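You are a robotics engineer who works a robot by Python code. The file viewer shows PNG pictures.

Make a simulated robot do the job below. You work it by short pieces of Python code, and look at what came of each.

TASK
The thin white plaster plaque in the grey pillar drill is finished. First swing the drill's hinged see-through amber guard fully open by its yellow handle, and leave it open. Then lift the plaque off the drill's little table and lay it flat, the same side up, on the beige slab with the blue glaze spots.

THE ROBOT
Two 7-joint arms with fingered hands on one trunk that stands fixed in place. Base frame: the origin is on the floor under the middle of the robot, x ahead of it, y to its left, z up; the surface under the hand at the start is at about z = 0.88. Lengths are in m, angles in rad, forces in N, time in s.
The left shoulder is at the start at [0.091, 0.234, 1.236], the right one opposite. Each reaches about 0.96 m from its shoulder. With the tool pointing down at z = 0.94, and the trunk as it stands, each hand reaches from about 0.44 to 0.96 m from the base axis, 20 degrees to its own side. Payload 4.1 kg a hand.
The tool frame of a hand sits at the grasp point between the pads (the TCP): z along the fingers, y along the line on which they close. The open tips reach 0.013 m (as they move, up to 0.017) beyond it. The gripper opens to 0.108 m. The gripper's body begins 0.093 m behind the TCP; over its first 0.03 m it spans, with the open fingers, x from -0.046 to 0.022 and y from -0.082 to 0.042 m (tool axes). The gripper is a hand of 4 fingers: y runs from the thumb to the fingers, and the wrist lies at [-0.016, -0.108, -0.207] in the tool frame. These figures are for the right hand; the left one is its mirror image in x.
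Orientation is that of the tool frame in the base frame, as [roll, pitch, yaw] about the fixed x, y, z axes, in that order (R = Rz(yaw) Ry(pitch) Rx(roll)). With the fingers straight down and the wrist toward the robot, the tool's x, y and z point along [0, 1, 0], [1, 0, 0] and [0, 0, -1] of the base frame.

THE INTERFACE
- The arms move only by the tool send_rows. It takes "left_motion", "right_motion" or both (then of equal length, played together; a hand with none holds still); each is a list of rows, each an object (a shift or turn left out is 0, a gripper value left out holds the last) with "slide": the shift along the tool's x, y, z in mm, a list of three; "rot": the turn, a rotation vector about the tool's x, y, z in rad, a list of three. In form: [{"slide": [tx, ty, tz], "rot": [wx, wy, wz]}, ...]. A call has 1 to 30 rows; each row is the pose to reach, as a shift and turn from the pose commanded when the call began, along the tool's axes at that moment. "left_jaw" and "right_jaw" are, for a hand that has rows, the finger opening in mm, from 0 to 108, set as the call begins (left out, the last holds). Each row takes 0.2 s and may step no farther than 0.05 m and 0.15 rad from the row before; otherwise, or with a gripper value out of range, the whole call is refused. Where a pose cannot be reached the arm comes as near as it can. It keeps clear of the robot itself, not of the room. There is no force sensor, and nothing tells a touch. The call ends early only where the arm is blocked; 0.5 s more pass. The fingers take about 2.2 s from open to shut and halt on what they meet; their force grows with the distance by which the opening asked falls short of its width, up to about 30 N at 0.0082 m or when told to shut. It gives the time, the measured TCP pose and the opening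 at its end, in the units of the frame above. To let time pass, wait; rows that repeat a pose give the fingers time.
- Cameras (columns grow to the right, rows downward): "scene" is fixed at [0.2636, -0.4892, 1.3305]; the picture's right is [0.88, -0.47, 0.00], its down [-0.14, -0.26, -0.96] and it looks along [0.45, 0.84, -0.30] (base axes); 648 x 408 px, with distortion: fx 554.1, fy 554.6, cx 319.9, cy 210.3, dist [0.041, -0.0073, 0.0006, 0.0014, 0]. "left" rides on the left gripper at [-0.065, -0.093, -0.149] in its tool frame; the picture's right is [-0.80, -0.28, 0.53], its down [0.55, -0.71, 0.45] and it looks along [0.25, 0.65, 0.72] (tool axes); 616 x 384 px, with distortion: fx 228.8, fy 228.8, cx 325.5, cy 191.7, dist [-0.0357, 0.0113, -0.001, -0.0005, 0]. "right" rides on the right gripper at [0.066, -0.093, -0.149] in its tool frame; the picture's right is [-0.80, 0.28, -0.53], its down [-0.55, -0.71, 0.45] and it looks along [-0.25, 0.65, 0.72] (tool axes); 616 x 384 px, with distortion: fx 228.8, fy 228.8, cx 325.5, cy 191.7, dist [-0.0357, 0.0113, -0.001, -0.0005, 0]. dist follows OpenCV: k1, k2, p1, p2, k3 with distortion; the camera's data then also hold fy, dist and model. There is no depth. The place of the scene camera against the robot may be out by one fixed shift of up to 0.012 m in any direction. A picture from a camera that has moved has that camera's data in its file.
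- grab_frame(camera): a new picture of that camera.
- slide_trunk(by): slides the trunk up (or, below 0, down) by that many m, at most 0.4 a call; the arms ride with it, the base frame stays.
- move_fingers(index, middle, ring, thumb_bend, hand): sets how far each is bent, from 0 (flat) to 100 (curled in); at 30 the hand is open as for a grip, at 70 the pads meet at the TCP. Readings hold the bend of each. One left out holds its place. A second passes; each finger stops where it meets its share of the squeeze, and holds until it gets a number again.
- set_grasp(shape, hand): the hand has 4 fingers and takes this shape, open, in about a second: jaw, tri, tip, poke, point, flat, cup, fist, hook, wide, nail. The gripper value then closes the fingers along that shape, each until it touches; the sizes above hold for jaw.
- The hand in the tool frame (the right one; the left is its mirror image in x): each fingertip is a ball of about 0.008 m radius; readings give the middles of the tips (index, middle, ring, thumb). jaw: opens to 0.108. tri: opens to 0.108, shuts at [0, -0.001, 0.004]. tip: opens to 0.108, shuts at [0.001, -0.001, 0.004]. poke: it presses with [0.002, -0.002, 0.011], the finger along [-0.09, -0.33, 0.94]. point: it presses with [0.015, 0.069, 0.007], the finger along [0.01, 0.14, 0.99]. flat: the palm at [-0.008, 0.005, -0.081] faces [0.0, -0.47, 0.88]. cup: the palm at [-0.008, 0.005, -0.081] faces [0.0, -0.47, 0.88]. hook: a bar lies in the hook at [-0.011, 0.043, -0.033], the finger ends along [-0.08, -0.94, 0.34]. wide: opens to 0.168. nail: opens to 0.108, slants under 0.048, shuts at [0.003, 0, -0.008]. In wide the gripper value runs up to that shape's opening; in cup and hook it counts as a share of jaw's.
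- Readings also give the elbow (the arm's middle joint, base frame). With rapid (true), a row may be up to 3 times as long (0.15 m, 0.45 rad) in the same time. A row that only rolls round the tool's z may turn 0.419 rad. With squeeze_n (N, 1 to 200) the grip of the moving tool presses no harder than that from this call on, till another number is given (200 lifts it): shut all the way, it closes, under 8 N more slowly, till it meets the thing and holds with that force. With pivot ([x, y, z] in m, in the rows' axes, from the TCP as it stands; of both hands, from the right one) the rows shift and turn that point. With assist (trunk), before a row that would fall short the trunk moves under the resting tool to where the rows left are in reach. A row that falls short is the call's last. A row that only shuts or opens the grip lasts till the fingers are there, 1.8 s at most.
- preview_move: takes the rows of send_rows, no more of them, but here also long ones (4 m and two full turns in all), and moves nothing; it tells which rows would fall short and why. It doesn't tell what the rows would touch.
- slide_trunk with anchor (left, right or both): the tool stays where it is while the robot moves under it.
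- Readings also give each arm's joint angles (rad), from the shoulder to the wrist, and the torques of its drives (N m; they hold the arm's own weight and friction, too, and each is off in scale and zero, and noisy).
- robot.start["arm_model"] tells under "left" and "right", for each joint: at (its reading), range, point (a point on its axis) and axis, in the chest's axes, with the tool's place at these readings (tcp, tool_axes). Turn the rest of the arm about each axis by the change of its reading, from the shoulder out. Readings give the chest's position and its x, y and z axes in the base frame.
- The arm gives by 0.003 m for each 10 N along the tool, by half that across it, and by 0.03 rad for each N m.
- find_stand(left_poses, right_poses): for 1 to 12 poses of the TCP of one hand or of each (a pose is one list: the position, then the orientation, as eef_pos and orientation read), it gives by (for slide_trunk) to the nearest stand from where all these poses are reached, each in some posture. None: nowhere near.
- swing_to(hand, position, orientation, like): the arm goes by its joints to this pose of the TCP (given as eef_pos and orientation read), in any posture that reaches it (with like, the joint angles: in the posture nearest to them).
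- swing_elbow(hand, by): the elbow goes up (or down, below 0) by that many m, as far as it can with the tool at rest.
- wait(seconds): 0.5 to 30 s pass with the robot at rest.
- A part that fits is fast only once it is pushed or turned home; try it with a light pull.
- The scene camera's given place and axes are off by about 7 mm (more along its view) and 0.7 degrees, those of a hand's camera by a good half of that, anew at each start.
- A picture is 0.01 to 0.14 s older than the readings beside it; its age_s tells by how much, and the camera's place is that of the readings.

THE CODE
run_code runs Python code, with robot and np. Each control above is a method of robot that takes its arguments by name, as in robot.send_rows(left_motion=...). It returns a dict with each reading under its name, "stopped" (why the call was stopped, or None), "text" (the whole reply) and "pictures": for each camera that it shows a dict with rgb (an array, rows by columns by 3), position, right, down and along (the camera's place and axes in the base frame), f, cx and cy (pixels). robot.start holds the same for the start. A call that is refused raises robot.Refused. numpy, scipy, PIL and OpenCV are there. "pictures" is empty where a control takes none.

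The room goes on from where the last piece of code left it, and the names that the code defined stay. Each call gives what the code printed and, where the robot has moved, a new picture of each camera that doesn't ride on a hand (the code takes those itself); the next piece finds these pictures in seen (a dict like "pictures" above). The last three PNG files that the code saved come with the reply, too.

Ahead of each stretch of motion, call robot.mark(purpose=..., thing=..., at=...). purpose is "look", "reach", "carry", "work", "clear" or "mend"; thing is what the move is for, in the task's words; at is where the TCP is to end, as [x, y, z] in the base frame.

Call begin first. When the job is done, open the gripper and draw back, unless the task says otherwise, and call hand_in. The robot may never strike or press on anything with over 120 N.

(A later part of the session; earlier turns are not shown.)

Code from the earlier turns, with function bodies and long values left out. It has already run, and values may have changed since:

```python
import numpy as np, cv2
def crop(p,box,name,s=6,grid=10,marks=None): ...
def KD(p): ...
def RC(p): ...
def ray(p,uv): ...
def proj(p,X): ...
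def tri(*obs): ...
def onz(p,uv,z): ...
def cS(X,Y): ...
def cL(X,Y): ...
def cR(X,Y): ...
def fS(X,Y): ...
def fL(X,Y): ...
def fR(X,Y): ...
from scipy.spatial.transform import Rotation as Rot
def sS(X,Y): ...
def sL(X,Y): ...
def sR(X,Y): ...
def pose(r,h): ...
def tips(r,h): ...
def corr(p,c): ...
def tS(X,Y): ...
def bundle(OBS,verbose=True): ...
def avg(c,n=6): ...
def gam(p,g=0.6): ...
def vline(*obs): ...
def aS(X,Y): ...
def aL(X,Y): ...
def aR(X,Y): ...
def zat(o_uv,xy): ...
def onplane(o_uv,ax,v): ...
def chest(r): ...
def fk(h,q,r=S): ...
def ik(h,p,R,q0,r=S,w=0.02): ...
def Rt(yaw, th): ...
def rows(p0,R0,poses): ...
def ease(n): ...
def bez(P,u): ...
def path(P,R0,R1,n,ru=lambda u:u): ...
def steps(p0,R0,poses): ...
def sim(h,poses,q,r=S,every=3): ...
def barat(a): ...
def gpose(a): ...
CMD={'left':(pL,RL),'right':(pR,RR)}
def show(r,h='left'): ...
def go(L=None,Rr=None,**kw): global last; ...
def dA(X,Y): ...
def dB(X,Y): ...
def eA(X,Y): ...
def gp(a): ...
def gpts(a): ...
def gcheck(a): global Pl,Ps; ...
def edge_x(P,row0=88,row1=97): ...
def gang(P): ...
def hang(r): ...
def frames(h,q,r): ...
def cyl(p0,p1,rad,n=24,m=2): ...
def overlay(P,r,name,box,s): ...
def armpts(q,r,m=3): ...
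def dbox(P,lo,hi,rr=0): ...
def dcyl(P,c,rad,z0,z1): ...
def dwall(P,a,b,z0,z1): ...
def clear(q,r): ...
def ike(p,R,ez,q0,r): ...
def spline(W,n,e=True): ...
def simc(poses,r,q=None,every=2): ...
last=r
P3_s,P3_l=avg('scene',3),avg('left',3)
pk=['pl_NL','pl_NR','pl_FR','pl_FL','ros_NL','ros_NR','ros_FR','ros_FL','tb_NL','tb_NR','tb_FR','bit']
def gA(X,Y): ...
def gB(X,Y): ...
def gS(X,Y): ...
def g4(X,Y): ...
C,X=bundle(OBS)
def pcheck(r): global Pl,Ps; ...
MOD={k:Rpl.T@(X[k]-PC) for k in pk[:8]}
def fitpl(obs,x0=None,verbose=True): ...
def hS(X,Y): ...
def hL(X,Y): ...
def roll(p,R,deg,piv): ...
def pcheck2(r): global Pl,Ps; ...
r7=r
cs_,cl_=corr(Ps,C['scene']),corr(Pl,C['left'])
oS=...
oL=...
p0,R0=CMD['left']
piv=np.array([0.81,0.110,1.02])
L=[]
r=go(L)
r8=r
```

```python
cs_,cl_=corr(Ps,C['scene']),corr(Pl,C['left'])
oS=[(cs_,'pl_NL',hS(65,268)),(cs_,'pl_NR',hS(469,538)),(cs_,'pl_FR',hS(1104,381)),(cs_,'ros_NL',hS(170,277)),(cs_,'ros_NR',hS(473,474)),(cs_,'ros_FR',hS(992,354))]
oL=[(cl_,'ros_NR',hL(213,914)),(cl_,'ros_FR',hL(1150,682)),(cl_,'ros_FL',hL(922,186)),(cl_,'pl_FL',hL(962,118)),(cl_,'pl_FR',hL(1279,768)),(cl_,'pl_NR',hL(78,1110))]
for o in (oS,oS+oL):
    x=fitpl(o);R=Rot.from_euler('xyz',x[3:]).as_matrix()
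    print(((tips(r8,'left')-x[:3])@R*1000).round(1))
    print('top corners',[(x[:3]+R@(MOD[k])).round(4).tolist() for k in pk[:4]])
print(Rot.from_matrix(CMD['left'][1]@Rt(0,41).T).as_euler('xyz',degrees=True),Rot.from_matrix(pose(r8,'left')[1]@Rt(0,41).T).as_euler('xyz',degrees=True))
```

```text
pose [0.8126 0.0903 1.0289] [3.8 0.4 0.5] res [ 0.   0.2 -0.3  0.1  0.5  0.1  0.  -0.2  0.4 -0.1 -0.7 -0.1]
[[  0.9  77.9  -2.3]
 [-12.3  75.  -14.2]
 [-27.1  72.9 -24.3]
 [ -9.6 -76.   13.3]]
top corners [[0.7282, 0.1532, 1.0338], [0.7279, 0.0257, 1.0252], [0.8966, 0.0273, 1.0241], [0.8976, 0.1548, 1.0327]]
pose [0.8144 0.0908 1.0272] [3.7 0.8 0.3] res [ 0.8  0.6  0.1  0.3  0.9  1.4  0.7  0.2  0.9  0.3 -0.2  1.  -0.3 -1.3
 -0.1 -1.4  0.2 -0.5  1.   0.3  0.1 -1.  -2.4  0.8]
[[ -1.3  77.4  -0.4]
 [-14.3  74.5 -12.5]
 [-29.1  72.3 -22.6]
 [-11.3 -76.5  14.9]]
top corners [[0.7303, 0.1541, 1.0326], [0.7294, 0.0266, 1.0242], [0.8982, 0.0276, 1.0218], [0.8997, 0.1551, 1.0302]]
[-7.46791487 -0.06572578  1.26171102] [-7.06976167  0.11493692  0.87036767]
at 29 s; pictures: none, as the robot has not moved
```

```python
robot.mark(purpose='mend',thing='white plaster plaque',at=[0.819,0.089,1.028])
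off=np.array([0.001,0.001,-0.0005]);Qc=Rot.from_rotvec([-0.005,-0.002,0.003]).as_matrix()
F0=(np.array([0.819,0.0893,1.0285]),Rt(0.5,41));piv=np.array([0.81,0.0135,1.025])
def fpose(d,dy=0,dz=0,dx=0):
    p,R=roll(*F0,d,piv);return p+off+[dx,dy,dz],Qc@R
pA,RA=fpose(3.2)
p0,R0=CMD['left']
L=path([p0,(p0+pA)/2+[0,0.0005,0.001],pA],R0,RA,4)
tp=np.array(r8['left_fingertips'])
for p,R in L: print((p-off+tp@(Qc.T@R).T).round(4).tolist())
simc(L,last,every=1)
r=go(L);r9=r
pcheck2(r)
```

```text
[[0.814, 0.1675, 1.0355], [0.8007, 0.1657, 1.0234], [0.7859, 0.1645, 1.0133], [0.8052, 0.0128, 1.0355]]
[[0.816, 0.1674, 1.0406], [0.8027, 0.1663, 1.0284], [0.7879, 0.1656, 1.0183], [0.8068, 0.0129, 1.0323]]
[[0.818, 0.1669, 1.0453], [0.8048, 0.1664, 1.0331], [0.7899, 0.1664, 1.0229], [0.8083, 0.013, 1.0288]]
[[0.8194, 0.1662, 1.0483], [0.8061, 0.1663, 1.0361], [0.7913, 0.1666, 1.026], [0.8094, 0.0131, 1.0262]]
0 [0.815 0.09  1.031] [ 1.75  0.44 -1.74  1.04 -2.01  1.47 -0.26] 0.0 0.0 [0.47 0.23 1.31] [(0.009, 'body', 'bit'), (0.022, 'cam', 'chuck')]
1 [0.817 0.09  1.032] [ 1.76  0.41 -1.78  1.01 -2.01  1.48 -0.28] 0.0 0.0 [0.47 0.22 1.31] [(0.01, 'body', 'bit'), (0.02, 'fing', 'wing')]
2 [0.819 0.09  1.032] [ 1.77  0.38 -1.81  0.98 -2.01  1.5  -0.3 ] 0.0 0.0 [0.47 0.21 1.31] [(0.008, 'body', 'bit'), (0.015, 'fing', 'wing')]
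3 [0.82  0.09  1.032] [ 1.78  0.36 -1.83  0.96 -2.01  1.51 -0.31] 0.0 0.0 [0.47 0.2  1.31] [(0.007, 'body', 'bit'), (0.012, 'fing', 'wing')]
t 29.9 stopped None pos [0.8194 0.0874 1.0329] err mm [-0.6 -2.6  0.7] rot err [ 0.005  0.003 -0.   ] gap 0.1395
 q [1.759, 0.36, -1.782, 0.96, -2.054, 1.541, -0.326] tau [18.24, 6.7, 3.84, -4.69, -0.42, 0.33, 0.03] elbow [0.4684, 0.2043, 1.3051]
 tips [[-0.0085, 0.0774, -0.007], [0.01, 0.0785, -0.0065], [0.0266, 0.0775, -0.0111], [0.0093, -0.076, -0.005]] bend [22.0, 22.0, 20.0, 0.0] chest [0.0055, -0.0009, 1.2204]
[[0.8204 0.1641 1.0481]
 [0.8067 0.1657 1.0357]
 [0.7912 0.165  1.0282]
 [0.81   0.0115 1.0263]]
[(0.005, 'body', 'bit'), (0.01, 'fing', 'wing'), (0.03, 'fing', 'plate'), (0.032, 'fore', 'head')]
at 30 s; pictures: scene, a.png, b.png
```

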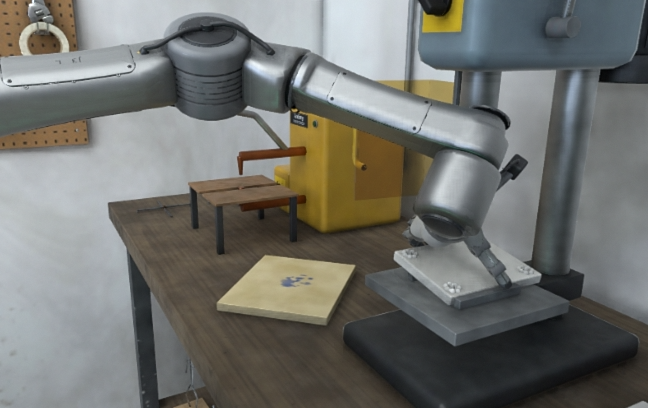

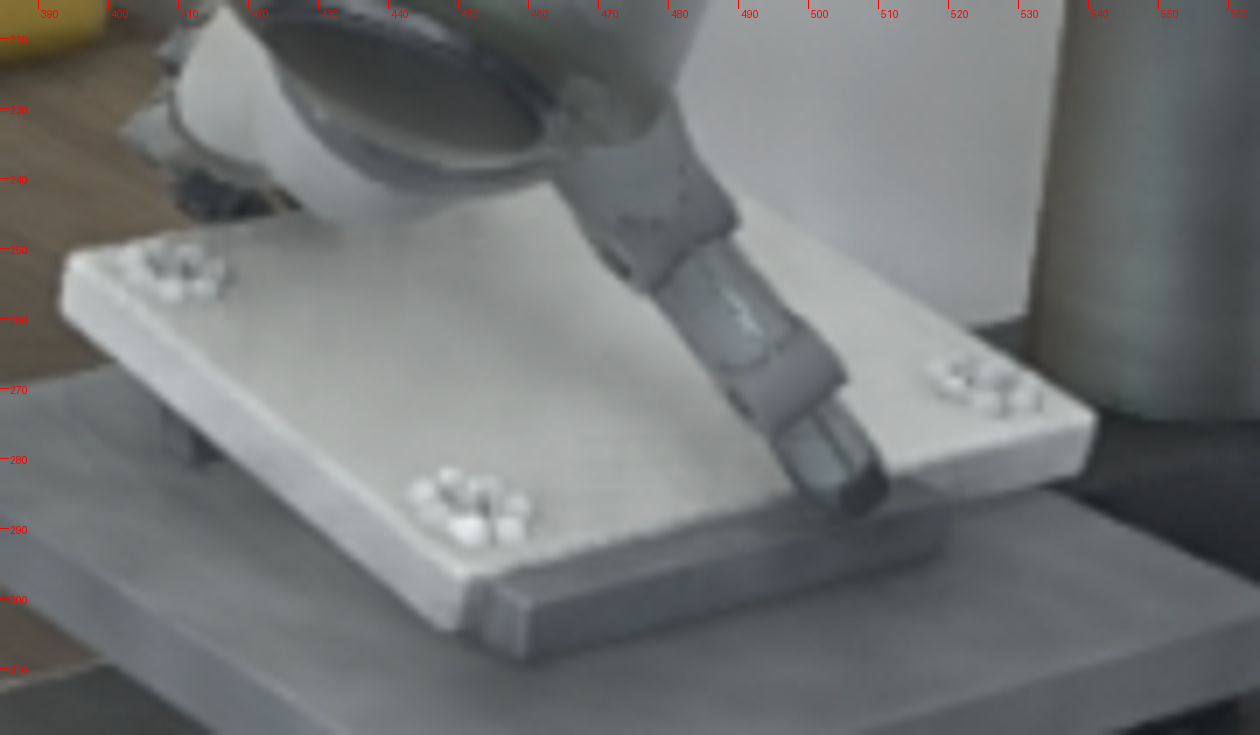

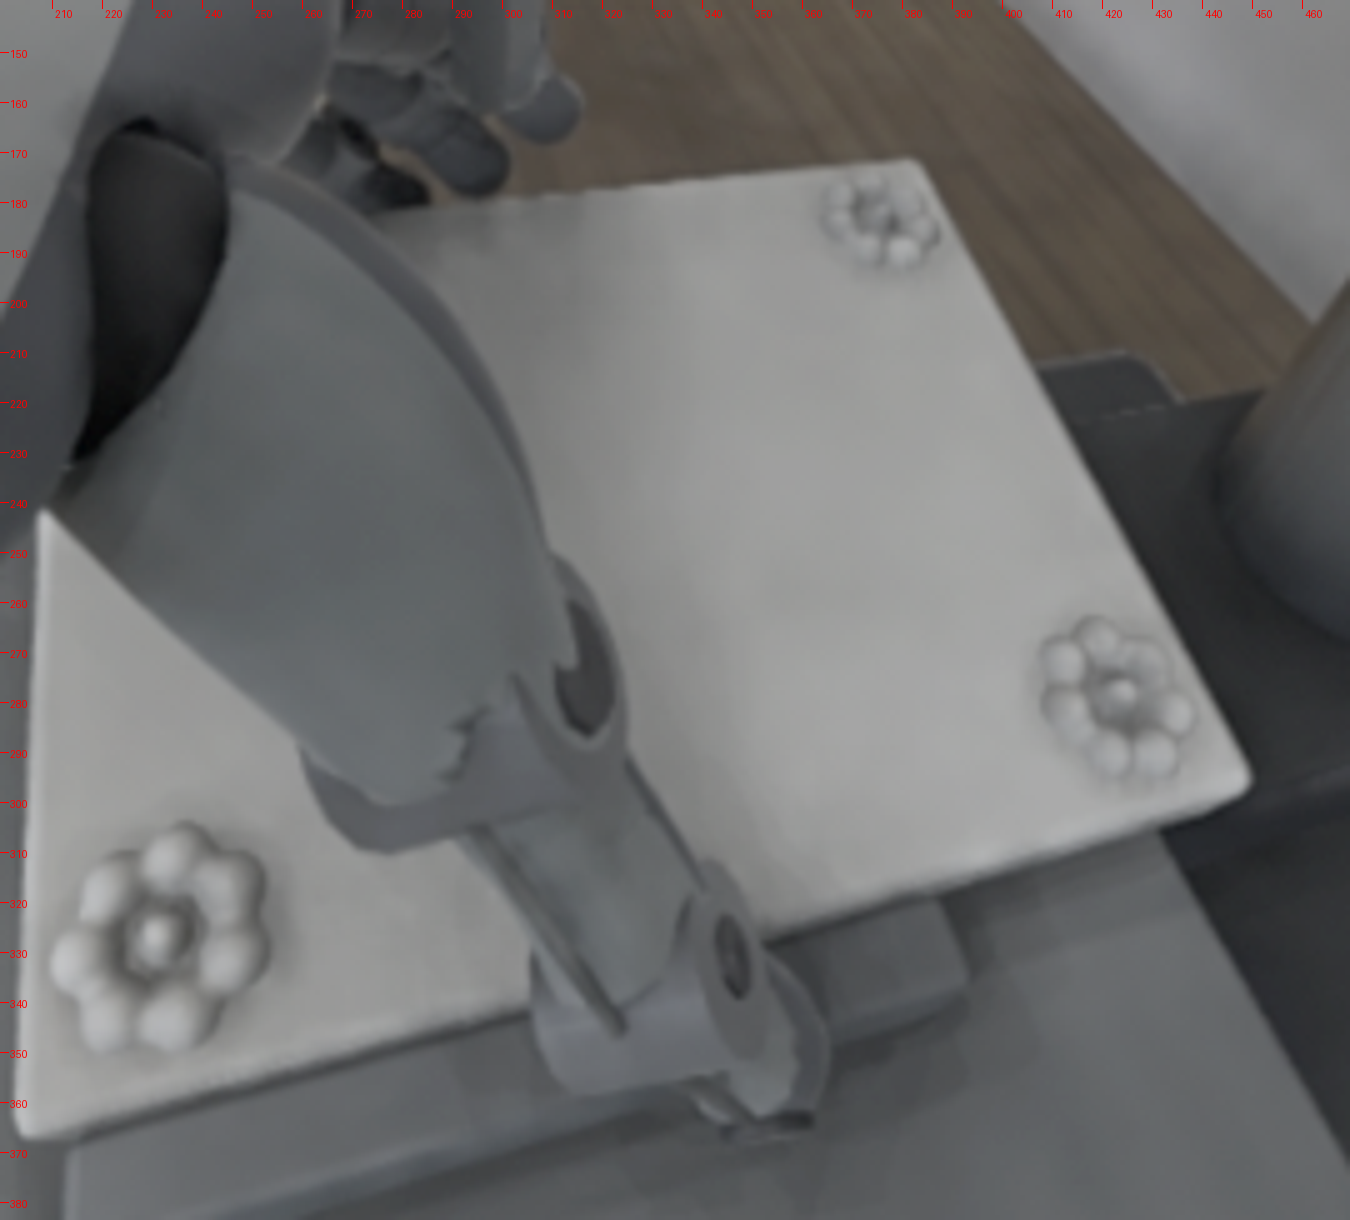

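```python
cs_,cl_=corr(Ps,C['scene']),corr(Pl,C['left'])
oS=[(cs_,'pl_NL',hS(69,255)),(cs_,'pl_NR',hS(466,575)),(cs_,'pl_FR',hS(1100,416)),(cs_,'ros_NL',hS(172,269)),(cs_,'ros_NR',hS(472,506)),(cs_,'ros_FR',hS(987,386))]
oL=[(cl_,'ros_NR',hL(158,936)),(cl_,'ros_FR',hL(1115,697)),(cl_,'ros_FL',hL(880,220)),(cl_,'pl_FL',hL(917,157)),(cl_,'pl_FR',hL(1257,783)),(cl_,'pl_NR',hL(12,1140))]
for o in (oS,oS+oL):
    x=fitpl(o);R=Rot.from_euler('xyz',x[3:]).as_matrix()
    print(((tips(r9,'left')-x[:3])@R*1000).round(1))
    print('top corners',[(x[:3]+R@(MOD[k])).round(4).tolist() for k in pk[:4]])
```

```text
pose [0.8116 0.0889 1.0271] [8.7 0.6 0.7] res [-0.1  0.2 -0.3  0.2  0.3  0.3  0.2 -0.1  0.3 -0.3 -0.4 -0.3]
[[  9.4  77.4   9.5]
 [ -4.1  77.3  -3.2]
 [-19.5  75.6 -10.7]
 [ -2.6 -76.6  10.9]]
top corners [[0.7272, 0.151, 1.0377], [0.727, 0.0247, 1.0182], [0.8958, 0.0268, 1.0164], [0.8966, 0.1531, 1.036]]
pose [0.8147 0.092  1.0247] [9.  0.7 0.5] res [ 0.3  0.3 -0.5  0.5 -0.2  1.1  0.5  0.1  0.2  0.1 -0.7  0.4  0.4 -0.8
  0.5 -1.1  0.2 -0.1  1.5  0.5 -0.2 -0.8 -1.5  1.1]
[[  6.   74.8  11.9]
 [ -7.5  74.6  -0.8]
 [-23.   72.8  -8.3]
 [ -5.4 -79.2  14.1]]
top corners [[0.7305, 0.1544, 1.0358], [0.7298, 0.0282, 1.0157], [0.8986, 0.0296, 1.0136], [0.8999, 0.1558, 1.0337]]
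at 30 s; pictures: none, as the robot has not moved
```

```python
r=robot.move_fingers(index=26,hand='left');show(r);last=r;r10=r
pcheck2(r)
```

```text
t 31.2 stopped None pos [0.8184 0.091  1.0331] err mm [-1.6  1.   0.9] rot err [0.006 0.003 0.003] gap 0.1284
 q [1.759, 0.363, -1.784, 0.962, -2.056, 1.541, -0.325] tau [18.41, 5.46, 3.62, -4.87, -0.19, -0.16, 0.01] elbow [0.4668, 0.2061, 1.3018]
 tips [[-0.0086, 0.0662, 0.0006], [0.01, 0.0785, -0.0065], [0.0266, 0.0775, -0.0111], [0.0093, -0.076, -0.005]] bend [29.0, 22.0, 20.0, 0.0] chest [0.0052, -0.0007, 1.2204]
[[0.8243 0.1569 1.0421]
 [0.8054 0.1693 1.0359]
 [0.7899 0.1685 1.0285]
 [0.8092 0.0151 1.0264]]
[(0.004, 'body', 'bit'), (0.009, 'fing', 'wing'), (0.027, 'fing', 'plate'), (0.032, 'fore', 'head')]
at 31 s; pictures: scene, a.png, b.png
```

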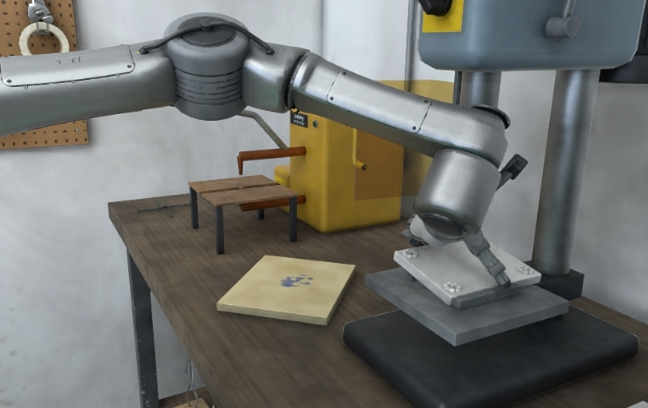

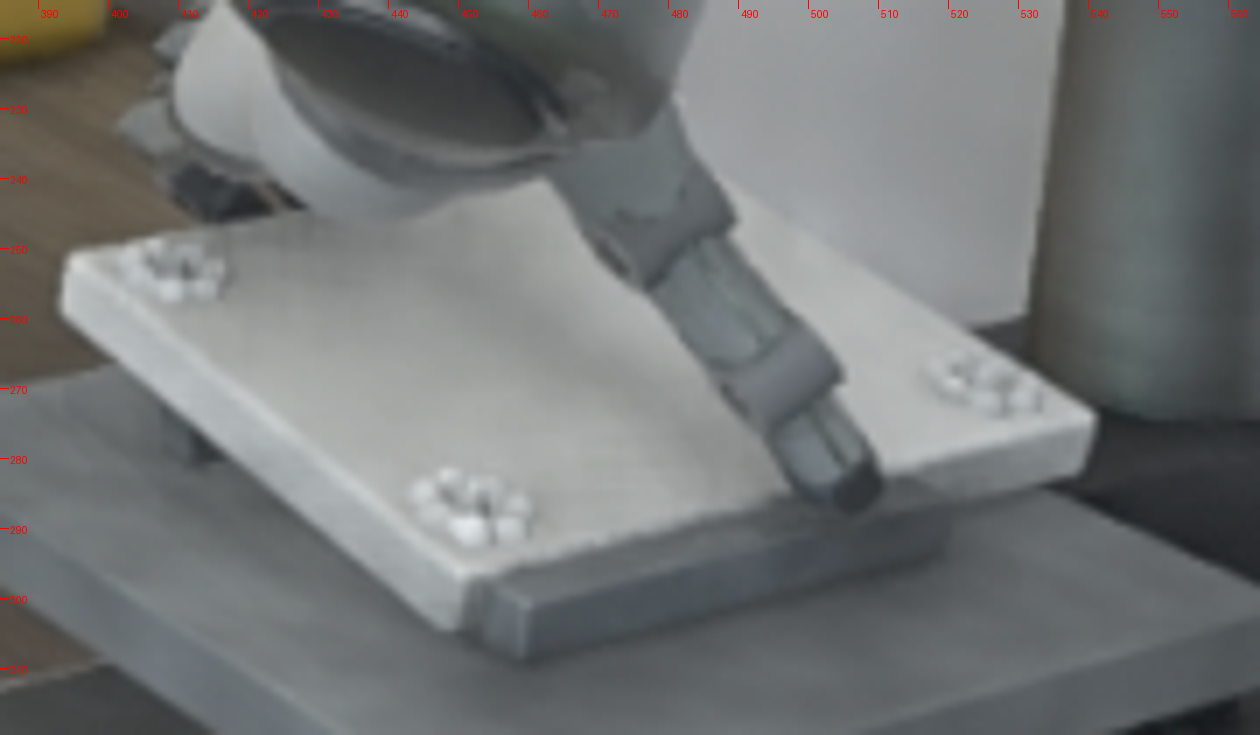

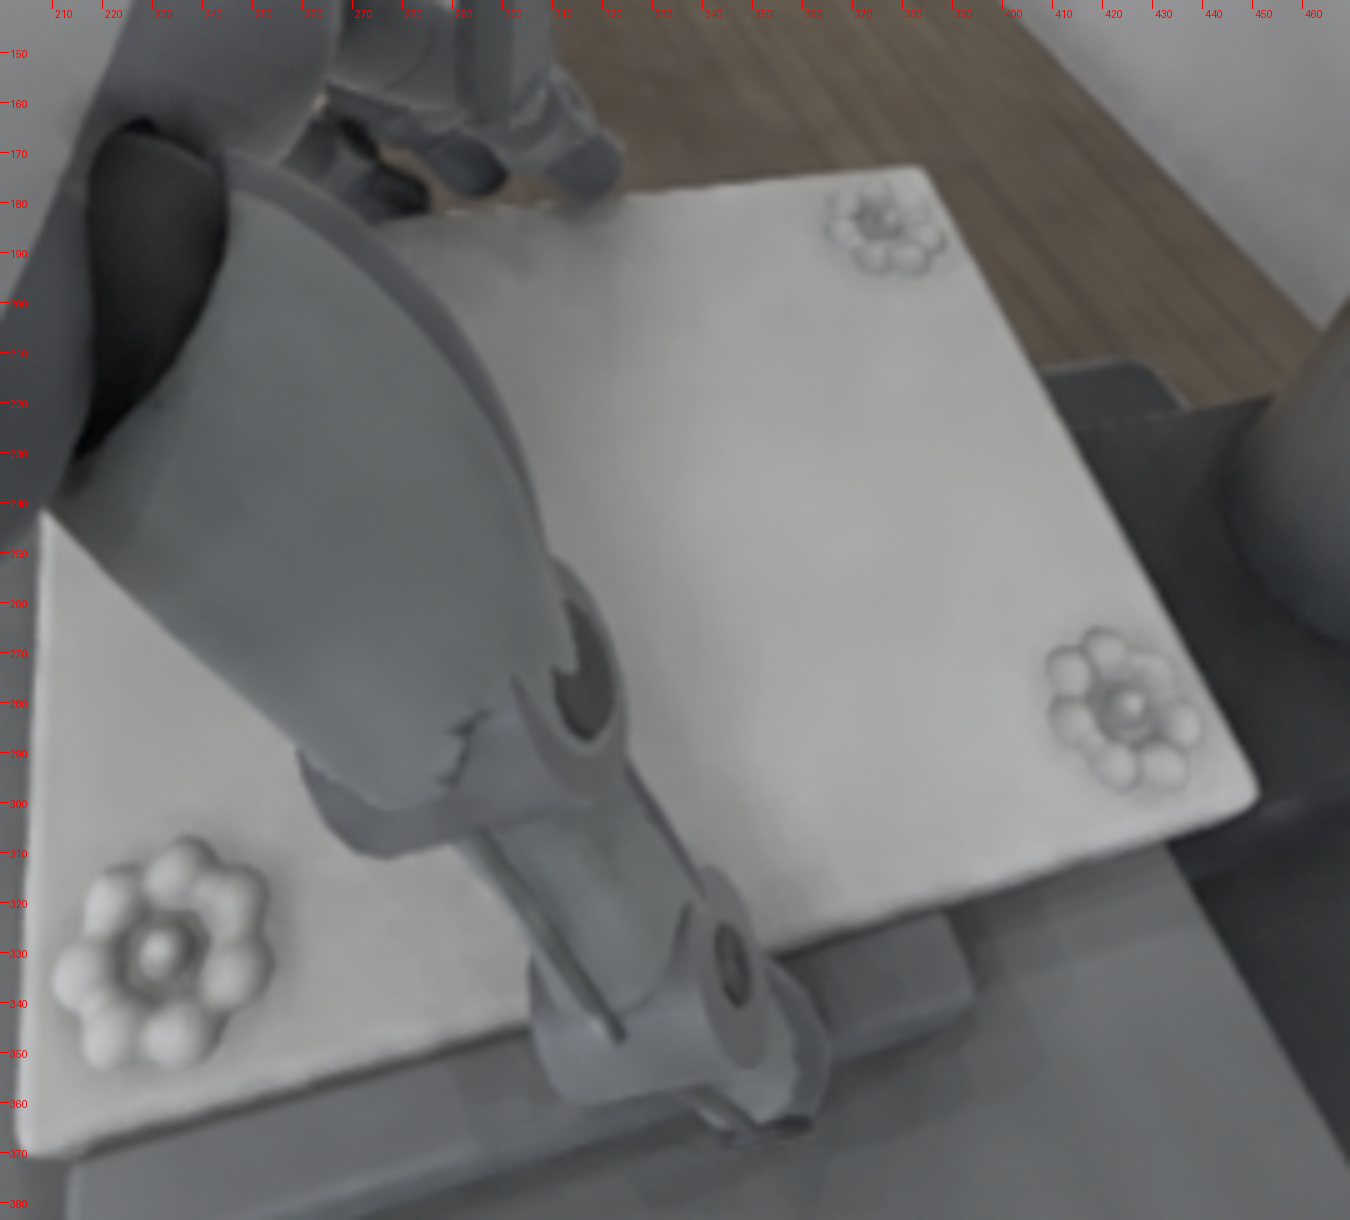

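```python
L=[fpose(d,dy) for d,dy in [(2.4,.0006),(1.5,.0012),(0.6,.0016),(-0.3,.0018)]]
r=go(L);r11=r
pcheck2(r)
```

```text
t 32.5 stopped None pos [0.819  0.0905 1.0295] err mm [-1.  -1.6  1.9] rot err [ 0.011 -0.001  0.003] gap 0.129
 q [1.749, 0.391, -1.765, 0.986, -2.046, 1.51, -0.3] tau [16.4, 5.21, 3.67, -4.34, 0.39, -0.72, -0.13] elbow [0.4725, 0.2155, 1.3054]
 tips [[-0.0105, 0.0663, 0.002], [0.01, 0.0785, -0.0065], [0.0266, 0.0775, -0.0111], [0.0093, -0.076, -0.005]] bend [27.0, 22.0, 20.0, 0.0] chest [0.0045, -0.0009, 1.2204]
[[0.8272 0.1569 1.035 ]
 [0.806  0.1688 1.0279]
 [0.7905 0.1676 1.0204]
 [0.8098 0.0144 1.027 ]]
[(0.008, 'body', 'bit'), (0.016, 'fing', 'wing'), (0.025, 'fing', 'plate'), (0.03, 'fore', 'head')]
at 32 s; pictures: scene, a.png, b.png
```

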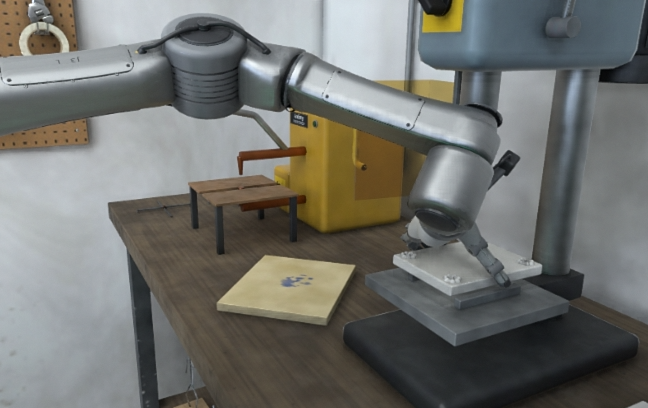

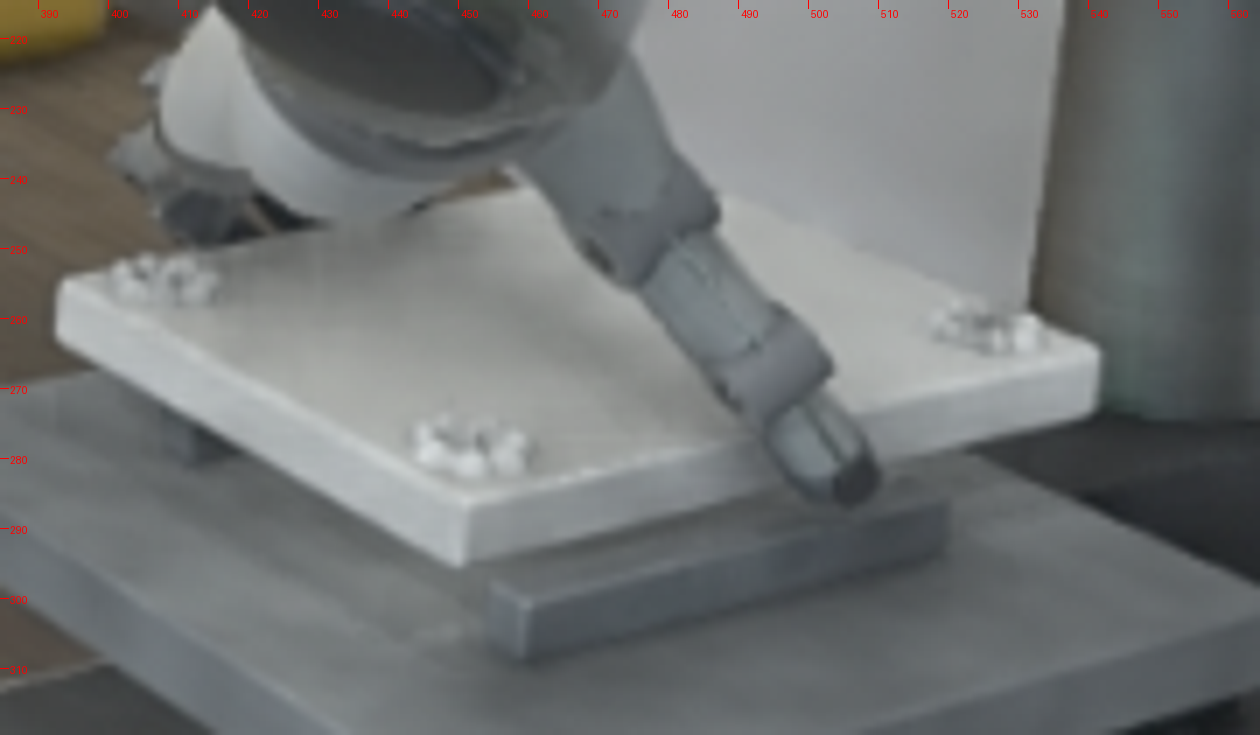

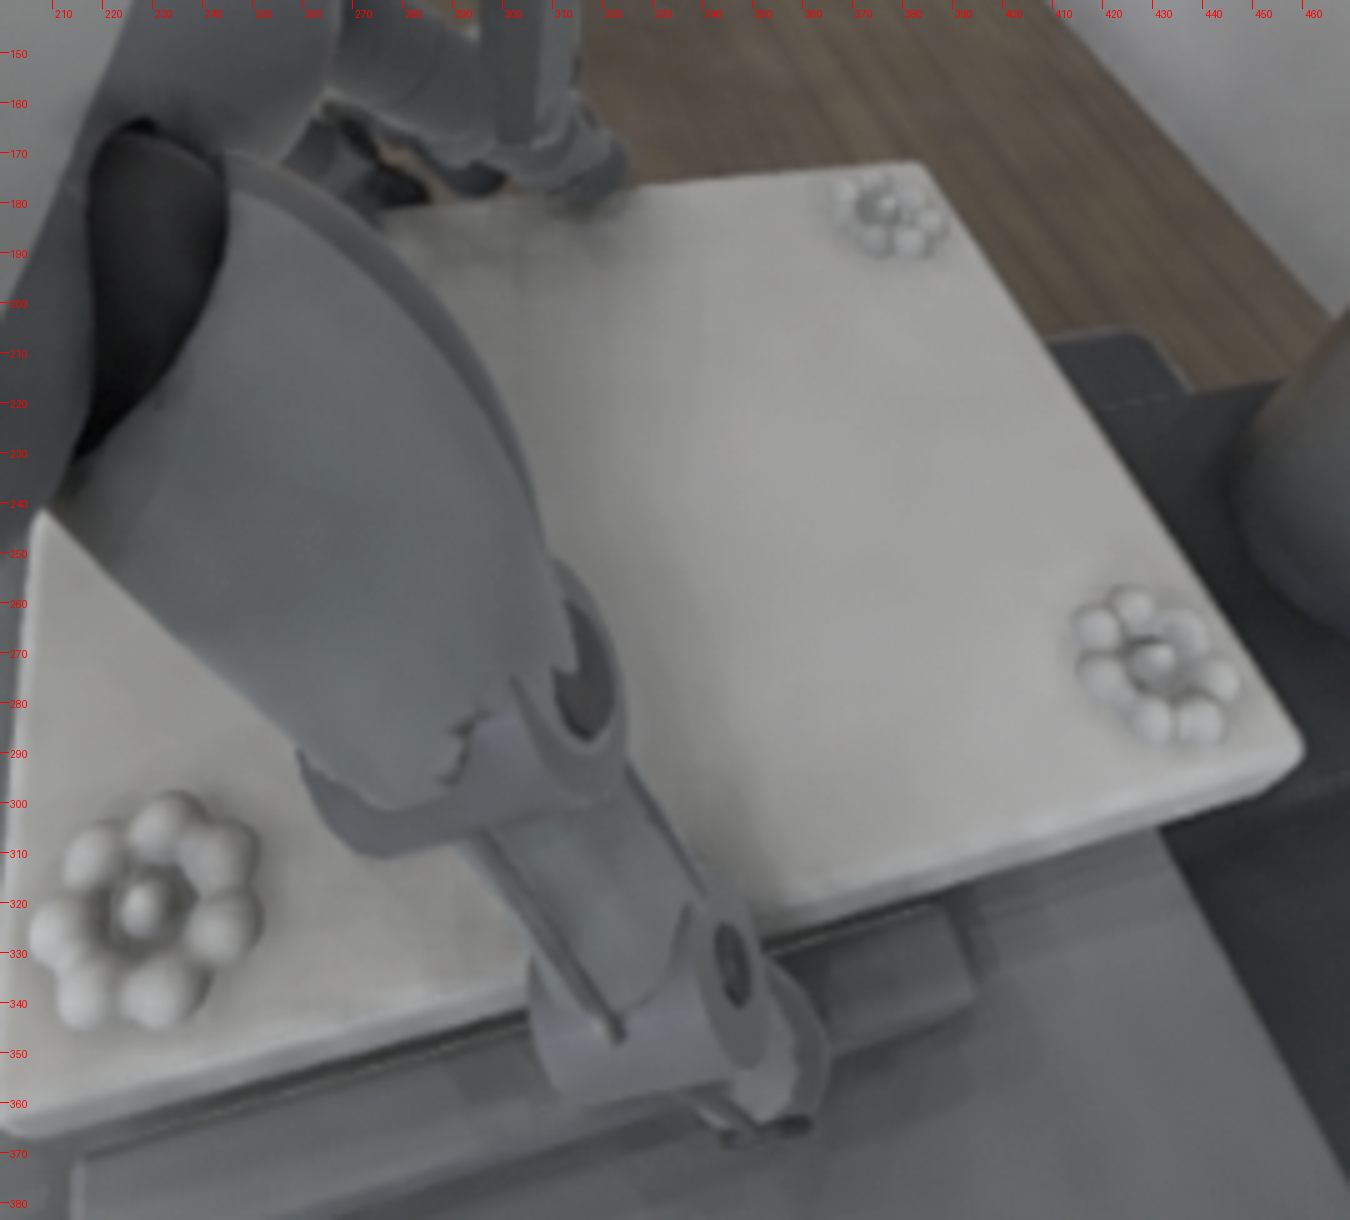

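```python
cs_,cl_=corr(Ps,C['scene']),corr(Pl,C['left'])
oS=[(cs_,'pl_NL',hS(58,281)),(cs_,'pl_NR',hS(466,504)),(cs_,'pl_FR',hS(1103,349)),(cs_,'ros_NL',hS(163,279)),(cs_,'ros_NR',hS(470,445)),(cs_,'ros_FR',hS(987,326))]
oL=[(cl_,'ros_NR',hL(146,910)),(cl_,'ros_FR',hL(1153,665)),(cl_,'ros_FL',hL(887,212)),(cl_,'pl_FL',hL(919,159)),(cl_,'pl_FR',hL(1312,750))]
for o in (oS,oS+oL):
    x=fitpl(o);R=Rot.from_euler('xyz',x[3:]).as_matrix()
    print(((tips(r11,'left')-x[:3])@R*1000).round(1))
    print('top corners',[(x[:3]+R@(MOD[k])).round(4).tolist() for k in pk[:4]])
print(onplane((cs_,hS(830,462)),1,0.0144))
T=tips(r11,'left')
crop(gam(Ps,.8),(475,250,525,305),'a.png',s=16,marks=proj(cs_,[T[3],T[3]*[1,1,0]+[0,0,1.0145],[T[3][0],.028,1.0296],[T[3][0],.028,1.0156]]))
```

```text
pose [0.8117 0.0911 1.0312] [-0.4  0.4  0.6] res [ 0.  -0.2 -0.2 -0.   0.4  0.  -0.   0.2  0.3  0.  -0.4 -0. ]
[[ 16.3  65.6   4.3]
 [ -4.8  77.8  -2.8]
 [-20.2  76.8 -10.4]
 [ -2.7 -76.7  -4.7]]
top corners [[0.7272, 0.1541, 1.0313], [0.7271, 0.0263, 1.0321], [0.8959, 0.0282, 1.0311], [0.8966, 0.156, 1.0304]]
pose [0.8137 0.0923 1.0297] [-0.2  0.6  0.5] res [ 0.6 -0.1  0.1  0.2  0.5  0.9  0.5  0.3  0.6  0.3 -0.2  0.8 -1.6 -0.2
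  0.7 -1.2 -0.7  0.1  1.1  0.1 -0.2 -0.3]
[[ 14.1  64.4   5.7]
 [ -6.9  76.5  -1.6]
 [-22.3  75.5  -9.3]
 [ -4.5 -77.9  -3. ]]
top corners [[0.7293, 0.1555, 1.0304], [0.7289, 0.0277, 1.0308], [0.8977, 0.0292, 1.029], [0.8987, 0.157, 1.0287]]
[0.8063 0.0144 1.0294]
at 32 s; pictures: a.png
```

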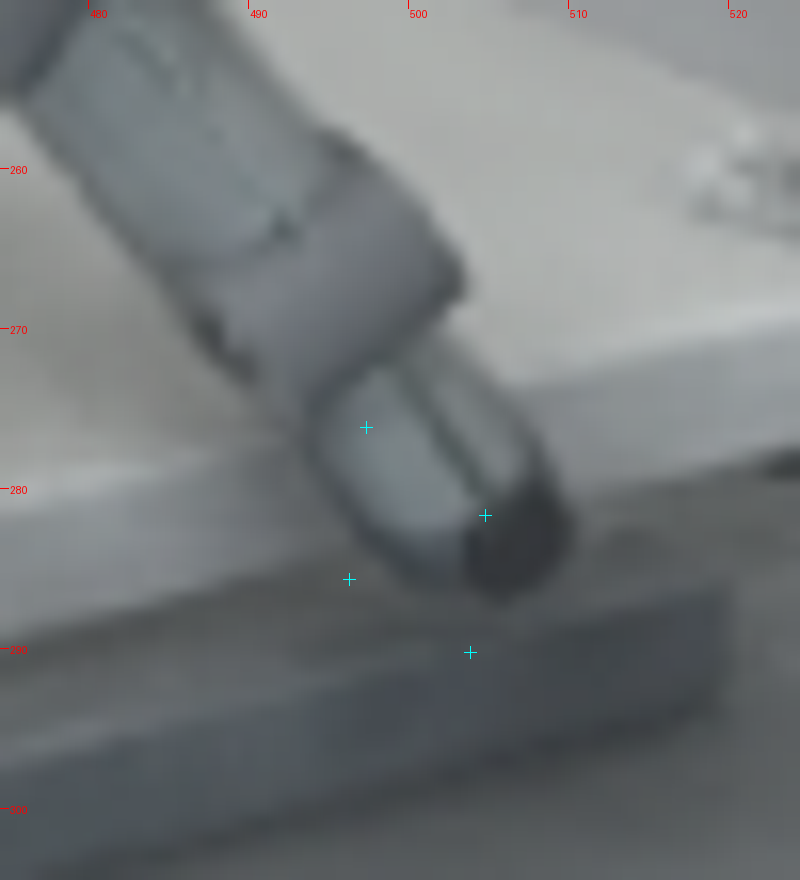

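```python
robot.mark(purpose='reach',thing='white plaster plaque',at=[0.819,0.091,1.028])
p0,R0=CMD['left']
r=go([roll(p0,R0,1.05,np.array([0.827,0.157,1.035]))])
r=robot.move_fingers(middle=42,ring=42,thumb_bend=42,hand='left');show(r);last=r;r12=r
pcheck2(r)
crop(gam(Ps,.8),(475,250,525,305),'c.png',s=16,marks=proj(cs_,tips(r,'left')))
print(robot.preview_move(left_motion=[{'slide':[0,0,0]}])['text'])
```

```text
t 33.2 stopped None pos [0.8196 0.0908 1.0279] err mm [-0.4 -1.5  1.5] rot err [ 0.007 -0.002  0.006] gap 0.1333
 q [1.747, 0.382, -1.772, 0.979, -2.053, 1.517, -0.3] tau [17.4, 5.45, 4.06, -3.37, 0.41, -0.48, 0.0] elbow [0.4715, 0.2152, 1.3021]
 tips [[-0.0072, 0.0709, -0.0004], [0.01, 0.0785, -0.0065], [0.0266, 0.0775, -0.0111], [0.0093, -0.076, -0.005]] bend [23.0, 22.0, 20.0, 0.0] chest [0.006, -0.0, 1.2188]
t 34.6 stopped None pos [0.8183 0.0934 1.0277] err mm [-1.7  1.1  1.3] rot err [-0.    -0.     0.005] gap 0.1225
 q [1.747, 0.389, -1.77, 0.984, -2.049, 1.513, -0.302] tau [17.68, 2.46, 4.8, -2.28, 0.71, -1.77, -0.15] elbow [0.4714, 0.2181, 1.3028]
 tips [[-0.009, 0.0692, 0.0006], [0.0088, 0.0675, -0.0009], [0.0283, 0.0686, -0.0041], [0.0084, -0.0668, -0.0007]] bend [25.0, 27.0, 27.0, 18.0] chest [0.0033, -0.0008, 1.2186]
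[[0.8243 0.1627 1.0337]
 [0.81   0.1608 1.0231]
 [0.7932 0.1617 1.0127]
 [0.8126 0.0265 1.0222]]
[(0.012, 'body', 'bit'), (0.019, 'fing', 'wing'), (0.024, 'fing', 'plate'), (0.032, 'body', 'wing')]
every row is in reach
left fingertips at the last pose, as now bent (base frame): [[0.825, 0.16, 1.033], [0.81, 0.159, 1.022], [0.794, 0.159, 1.012], [0.813, 0.024, 1.022]]
at 35 s; pictures: scene, a.png, b.png, c.png
```

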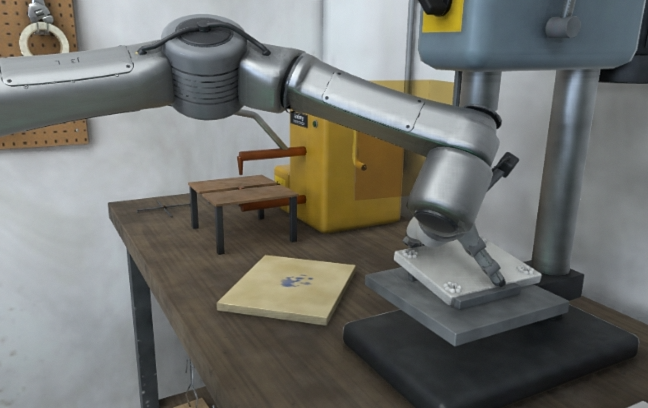

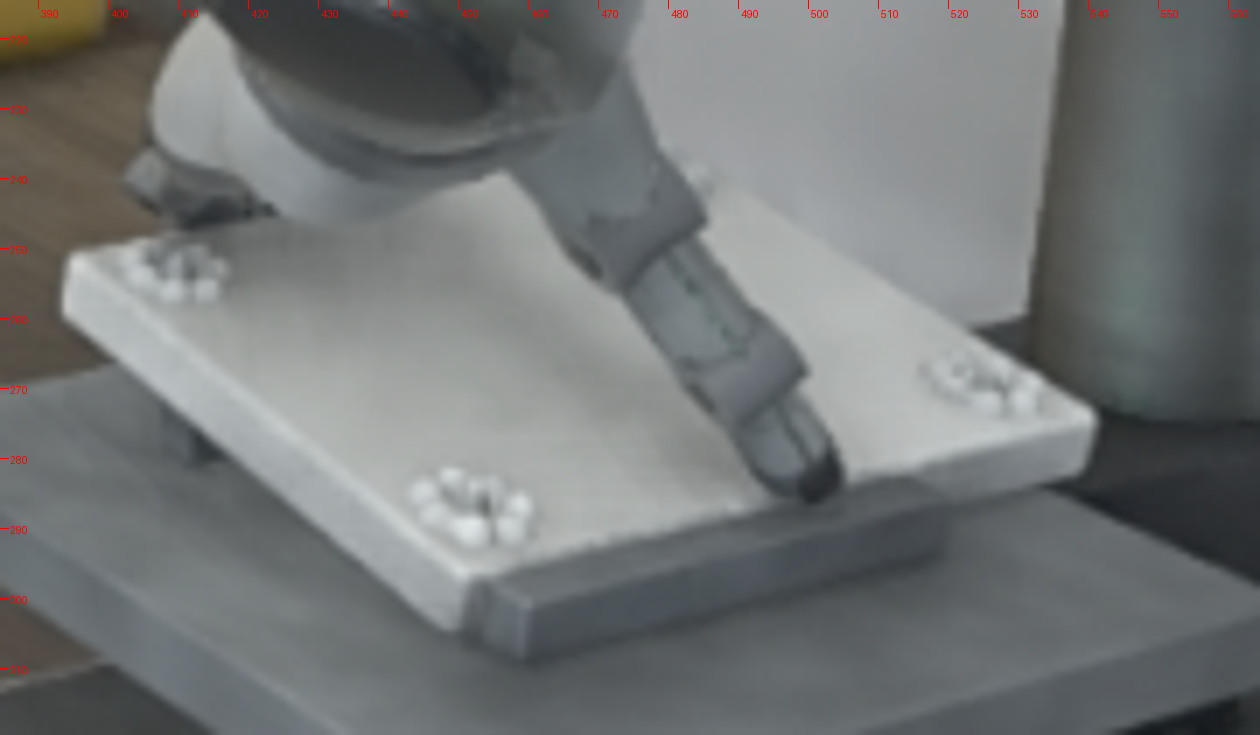

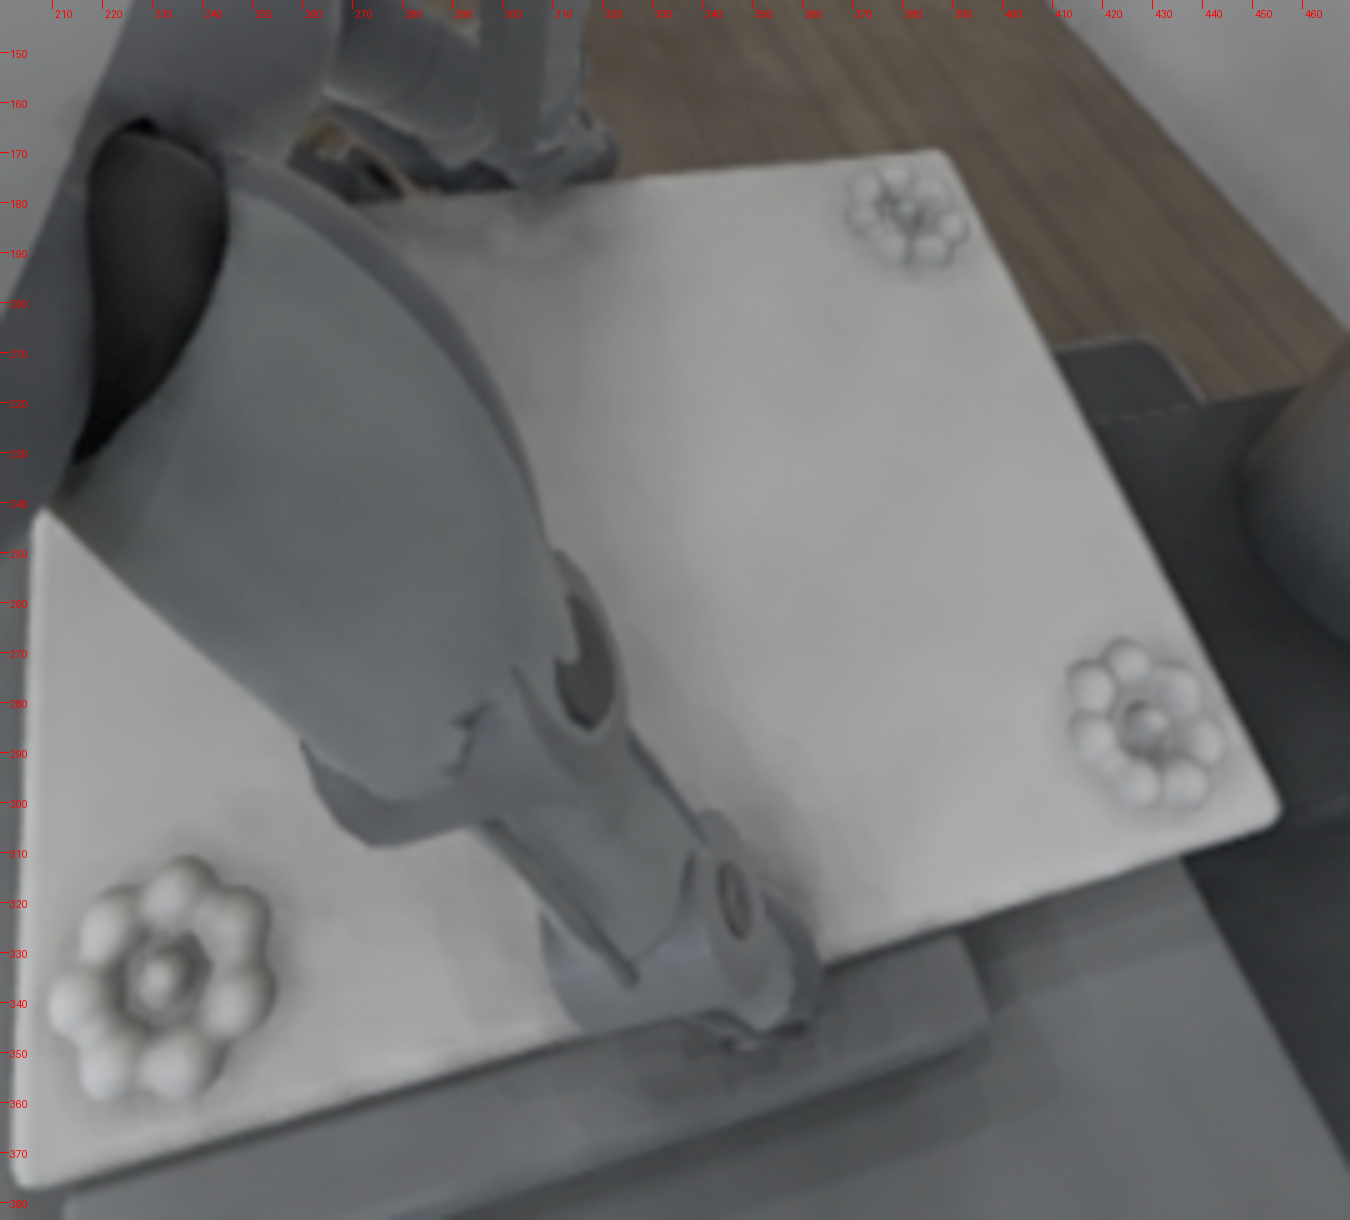

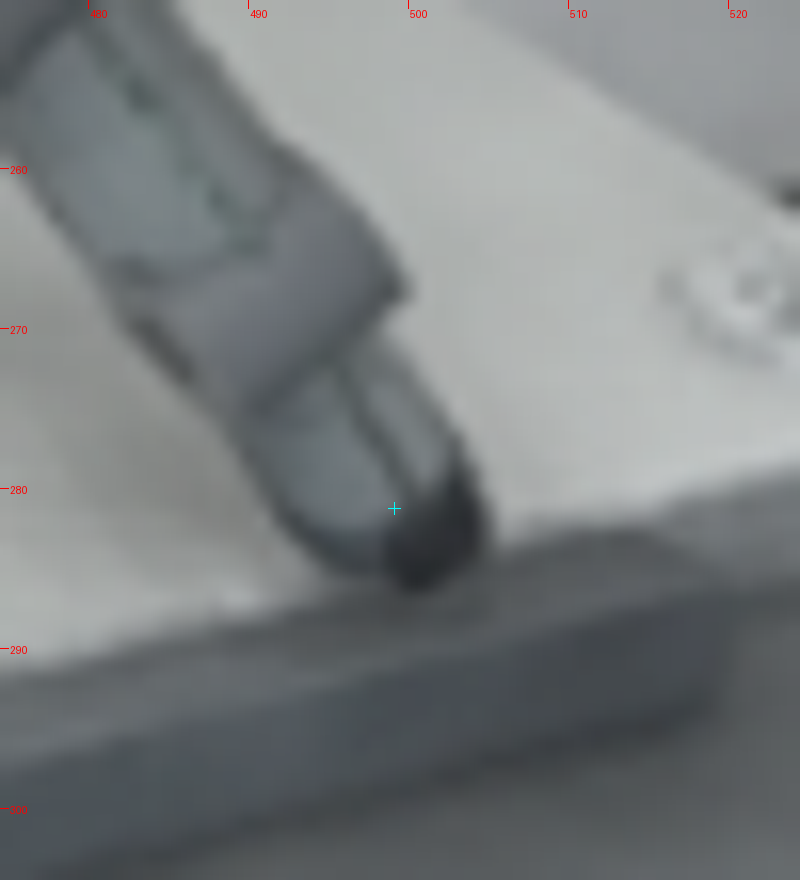

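```python
robot.mark(purpose='mend',thing='white plaster plaque',at=[0.800,0.073,1.033])
off=np.array([0.001,0.0018,-0.0007]);Qc=Rot.from_rotvec([-0.005,-0.002,0.0]).as_matrix()
def hp(p,rollx=0,th=41,yaw=0.5): return np.array(p)+off,Qc@Rot.from_euler('x',rollx,degrees=True).as_matrix()@Rt(yaw,th)
p0,R0=CMD['left'];pS,RS=hp([0.805,0.0895,1.0405],1.5)
L=[(p0+[0,0,.0005],R0),(p0+[0,.0005,.001],R0)]+path([p0+[0,.0005,.001],(p0+pS)/2+[-.002,.002,0],pS],R0,RS,4)
simc(L,last,every=1)
r=go(L,left_jaw=148)
r=robot.move_fingers(index=33,ring=20,hand='left');show(r);last=r;r13=r
pcheck2(r)
```

```text
0 [0.82  0.092 1.027] [ 1.75  0.39 -1.78  0.97 -2.03  1.5  -0.31] 0.0 0.0 [0.47 0.21 1.3 ] [(0.012, 'body', 'bit'), (0.02, 'fing', 'wing')]
1 [0.82  0.093 1.027] [ 1.76  0.39 -1.8   0.97 -2.02  1.49 -0.31] 0.0 0.0 [0.47 0.21 1.31] [(0.012, 'body', 'bit'), (0.02, 'fing', 'wing')]
2 [0.817 0.093 1.03 ] [ 1.77  0.39 -1.81  0.99 -2.01  1.49 -0.3 ] 0.0 0.0 [0.47 0.21 1.31] [(0.012, 'body', 'bit'), (0.019, 'fing', 'wing')]
3 [0.812 0.093 1.033] [ 1.78  0.4  -1.82  1.02 -2.    1.5  -0.28] 0.0 0.0 [0.47 0.21 1.32] [(0.013, 'body', 'bit'), (0.019, 'fing', 'wing')]
4 [0.808 0.092 1.037] [ 1.79  0.4  -1.83  1.03 -1.98  1.5  -0.27] 0.0 0.0 [0.47 0.21 1.32] [(0.016, 'body', 'bit'), (0.019, 'fing', 'wing')]
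5 [0.806 0.091 1.04 ] [ 1.81  0.4  -1.84  1.04 -1.97  1.5  -0.27] 0.0 0.0 [0.47 0.21 1.32] [(0.017, 'body', 'bit'), (0.02, 'fing', 'wing')]
t 37.3 stopped None pos [0.8058 0.0904 1.0395] err mm [-0.2 -0.9 -0.3] rot err [0.003 0.004 0.004] gap 0.1484
 q [1.775, 0.41, -1.772, 1.052, -2.037, 1.552, -0.279] tau [18.9, 6.93, 4.09, -5.24, -0.32, 0.22, -0.01] elbow [0.4693, 0.2206, 1.3164]
 tips [[-0.0087, 0.0823, -0.0104], [0.0093, 0.0807, -0.0103], [0.0274, 0.0818, -0.0125], [0.0097, -0.0832, -0.0093]] bend [19.0, 20.0, 18.0, 3.0] chest [0.0056, -0.0009, 1.2194]
t 38.5 stopped None pos [0.8059 0.0903 1.0396] err mm [-0.1 -1.  -0.2] rot err [0.003 0.004 0.004] gap 0.1388
 q [1.775, 0.41, -1.772, 1.052, -2.037, 1.552, -0.281] tau [18.54, 6.32, 3.93, -4.53, -0.44, 0.2, -0.01] elbow [0.4693, 0.2206, 1.3164]
 tips [[-0.0091, 0.0704, 0.0006], [0.0093, 0.0807, -0.0103], [0.0296, 0.0785, -0.0052], [0.0097, -0.0832, -0.0093]] bend [26.0, 20.0, 20.0, 0.0] chest [0.0056, -0.0009, 1.2194]
[[0.8122 0.1606 1.0468]
 [0.7911 0.1707 1.0432]
 [0.7791 0.1688 1.026 ]
 [0.7936 0.0069 1.0383]]
[(0.017, 'body', 'bit'), (0.019, 'fing', 'wing'), (0.026, 'fing', 'plate'), (0.029, 'fore', 'head')]
at 38 s; pictures: scene, a.png, b.png
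```

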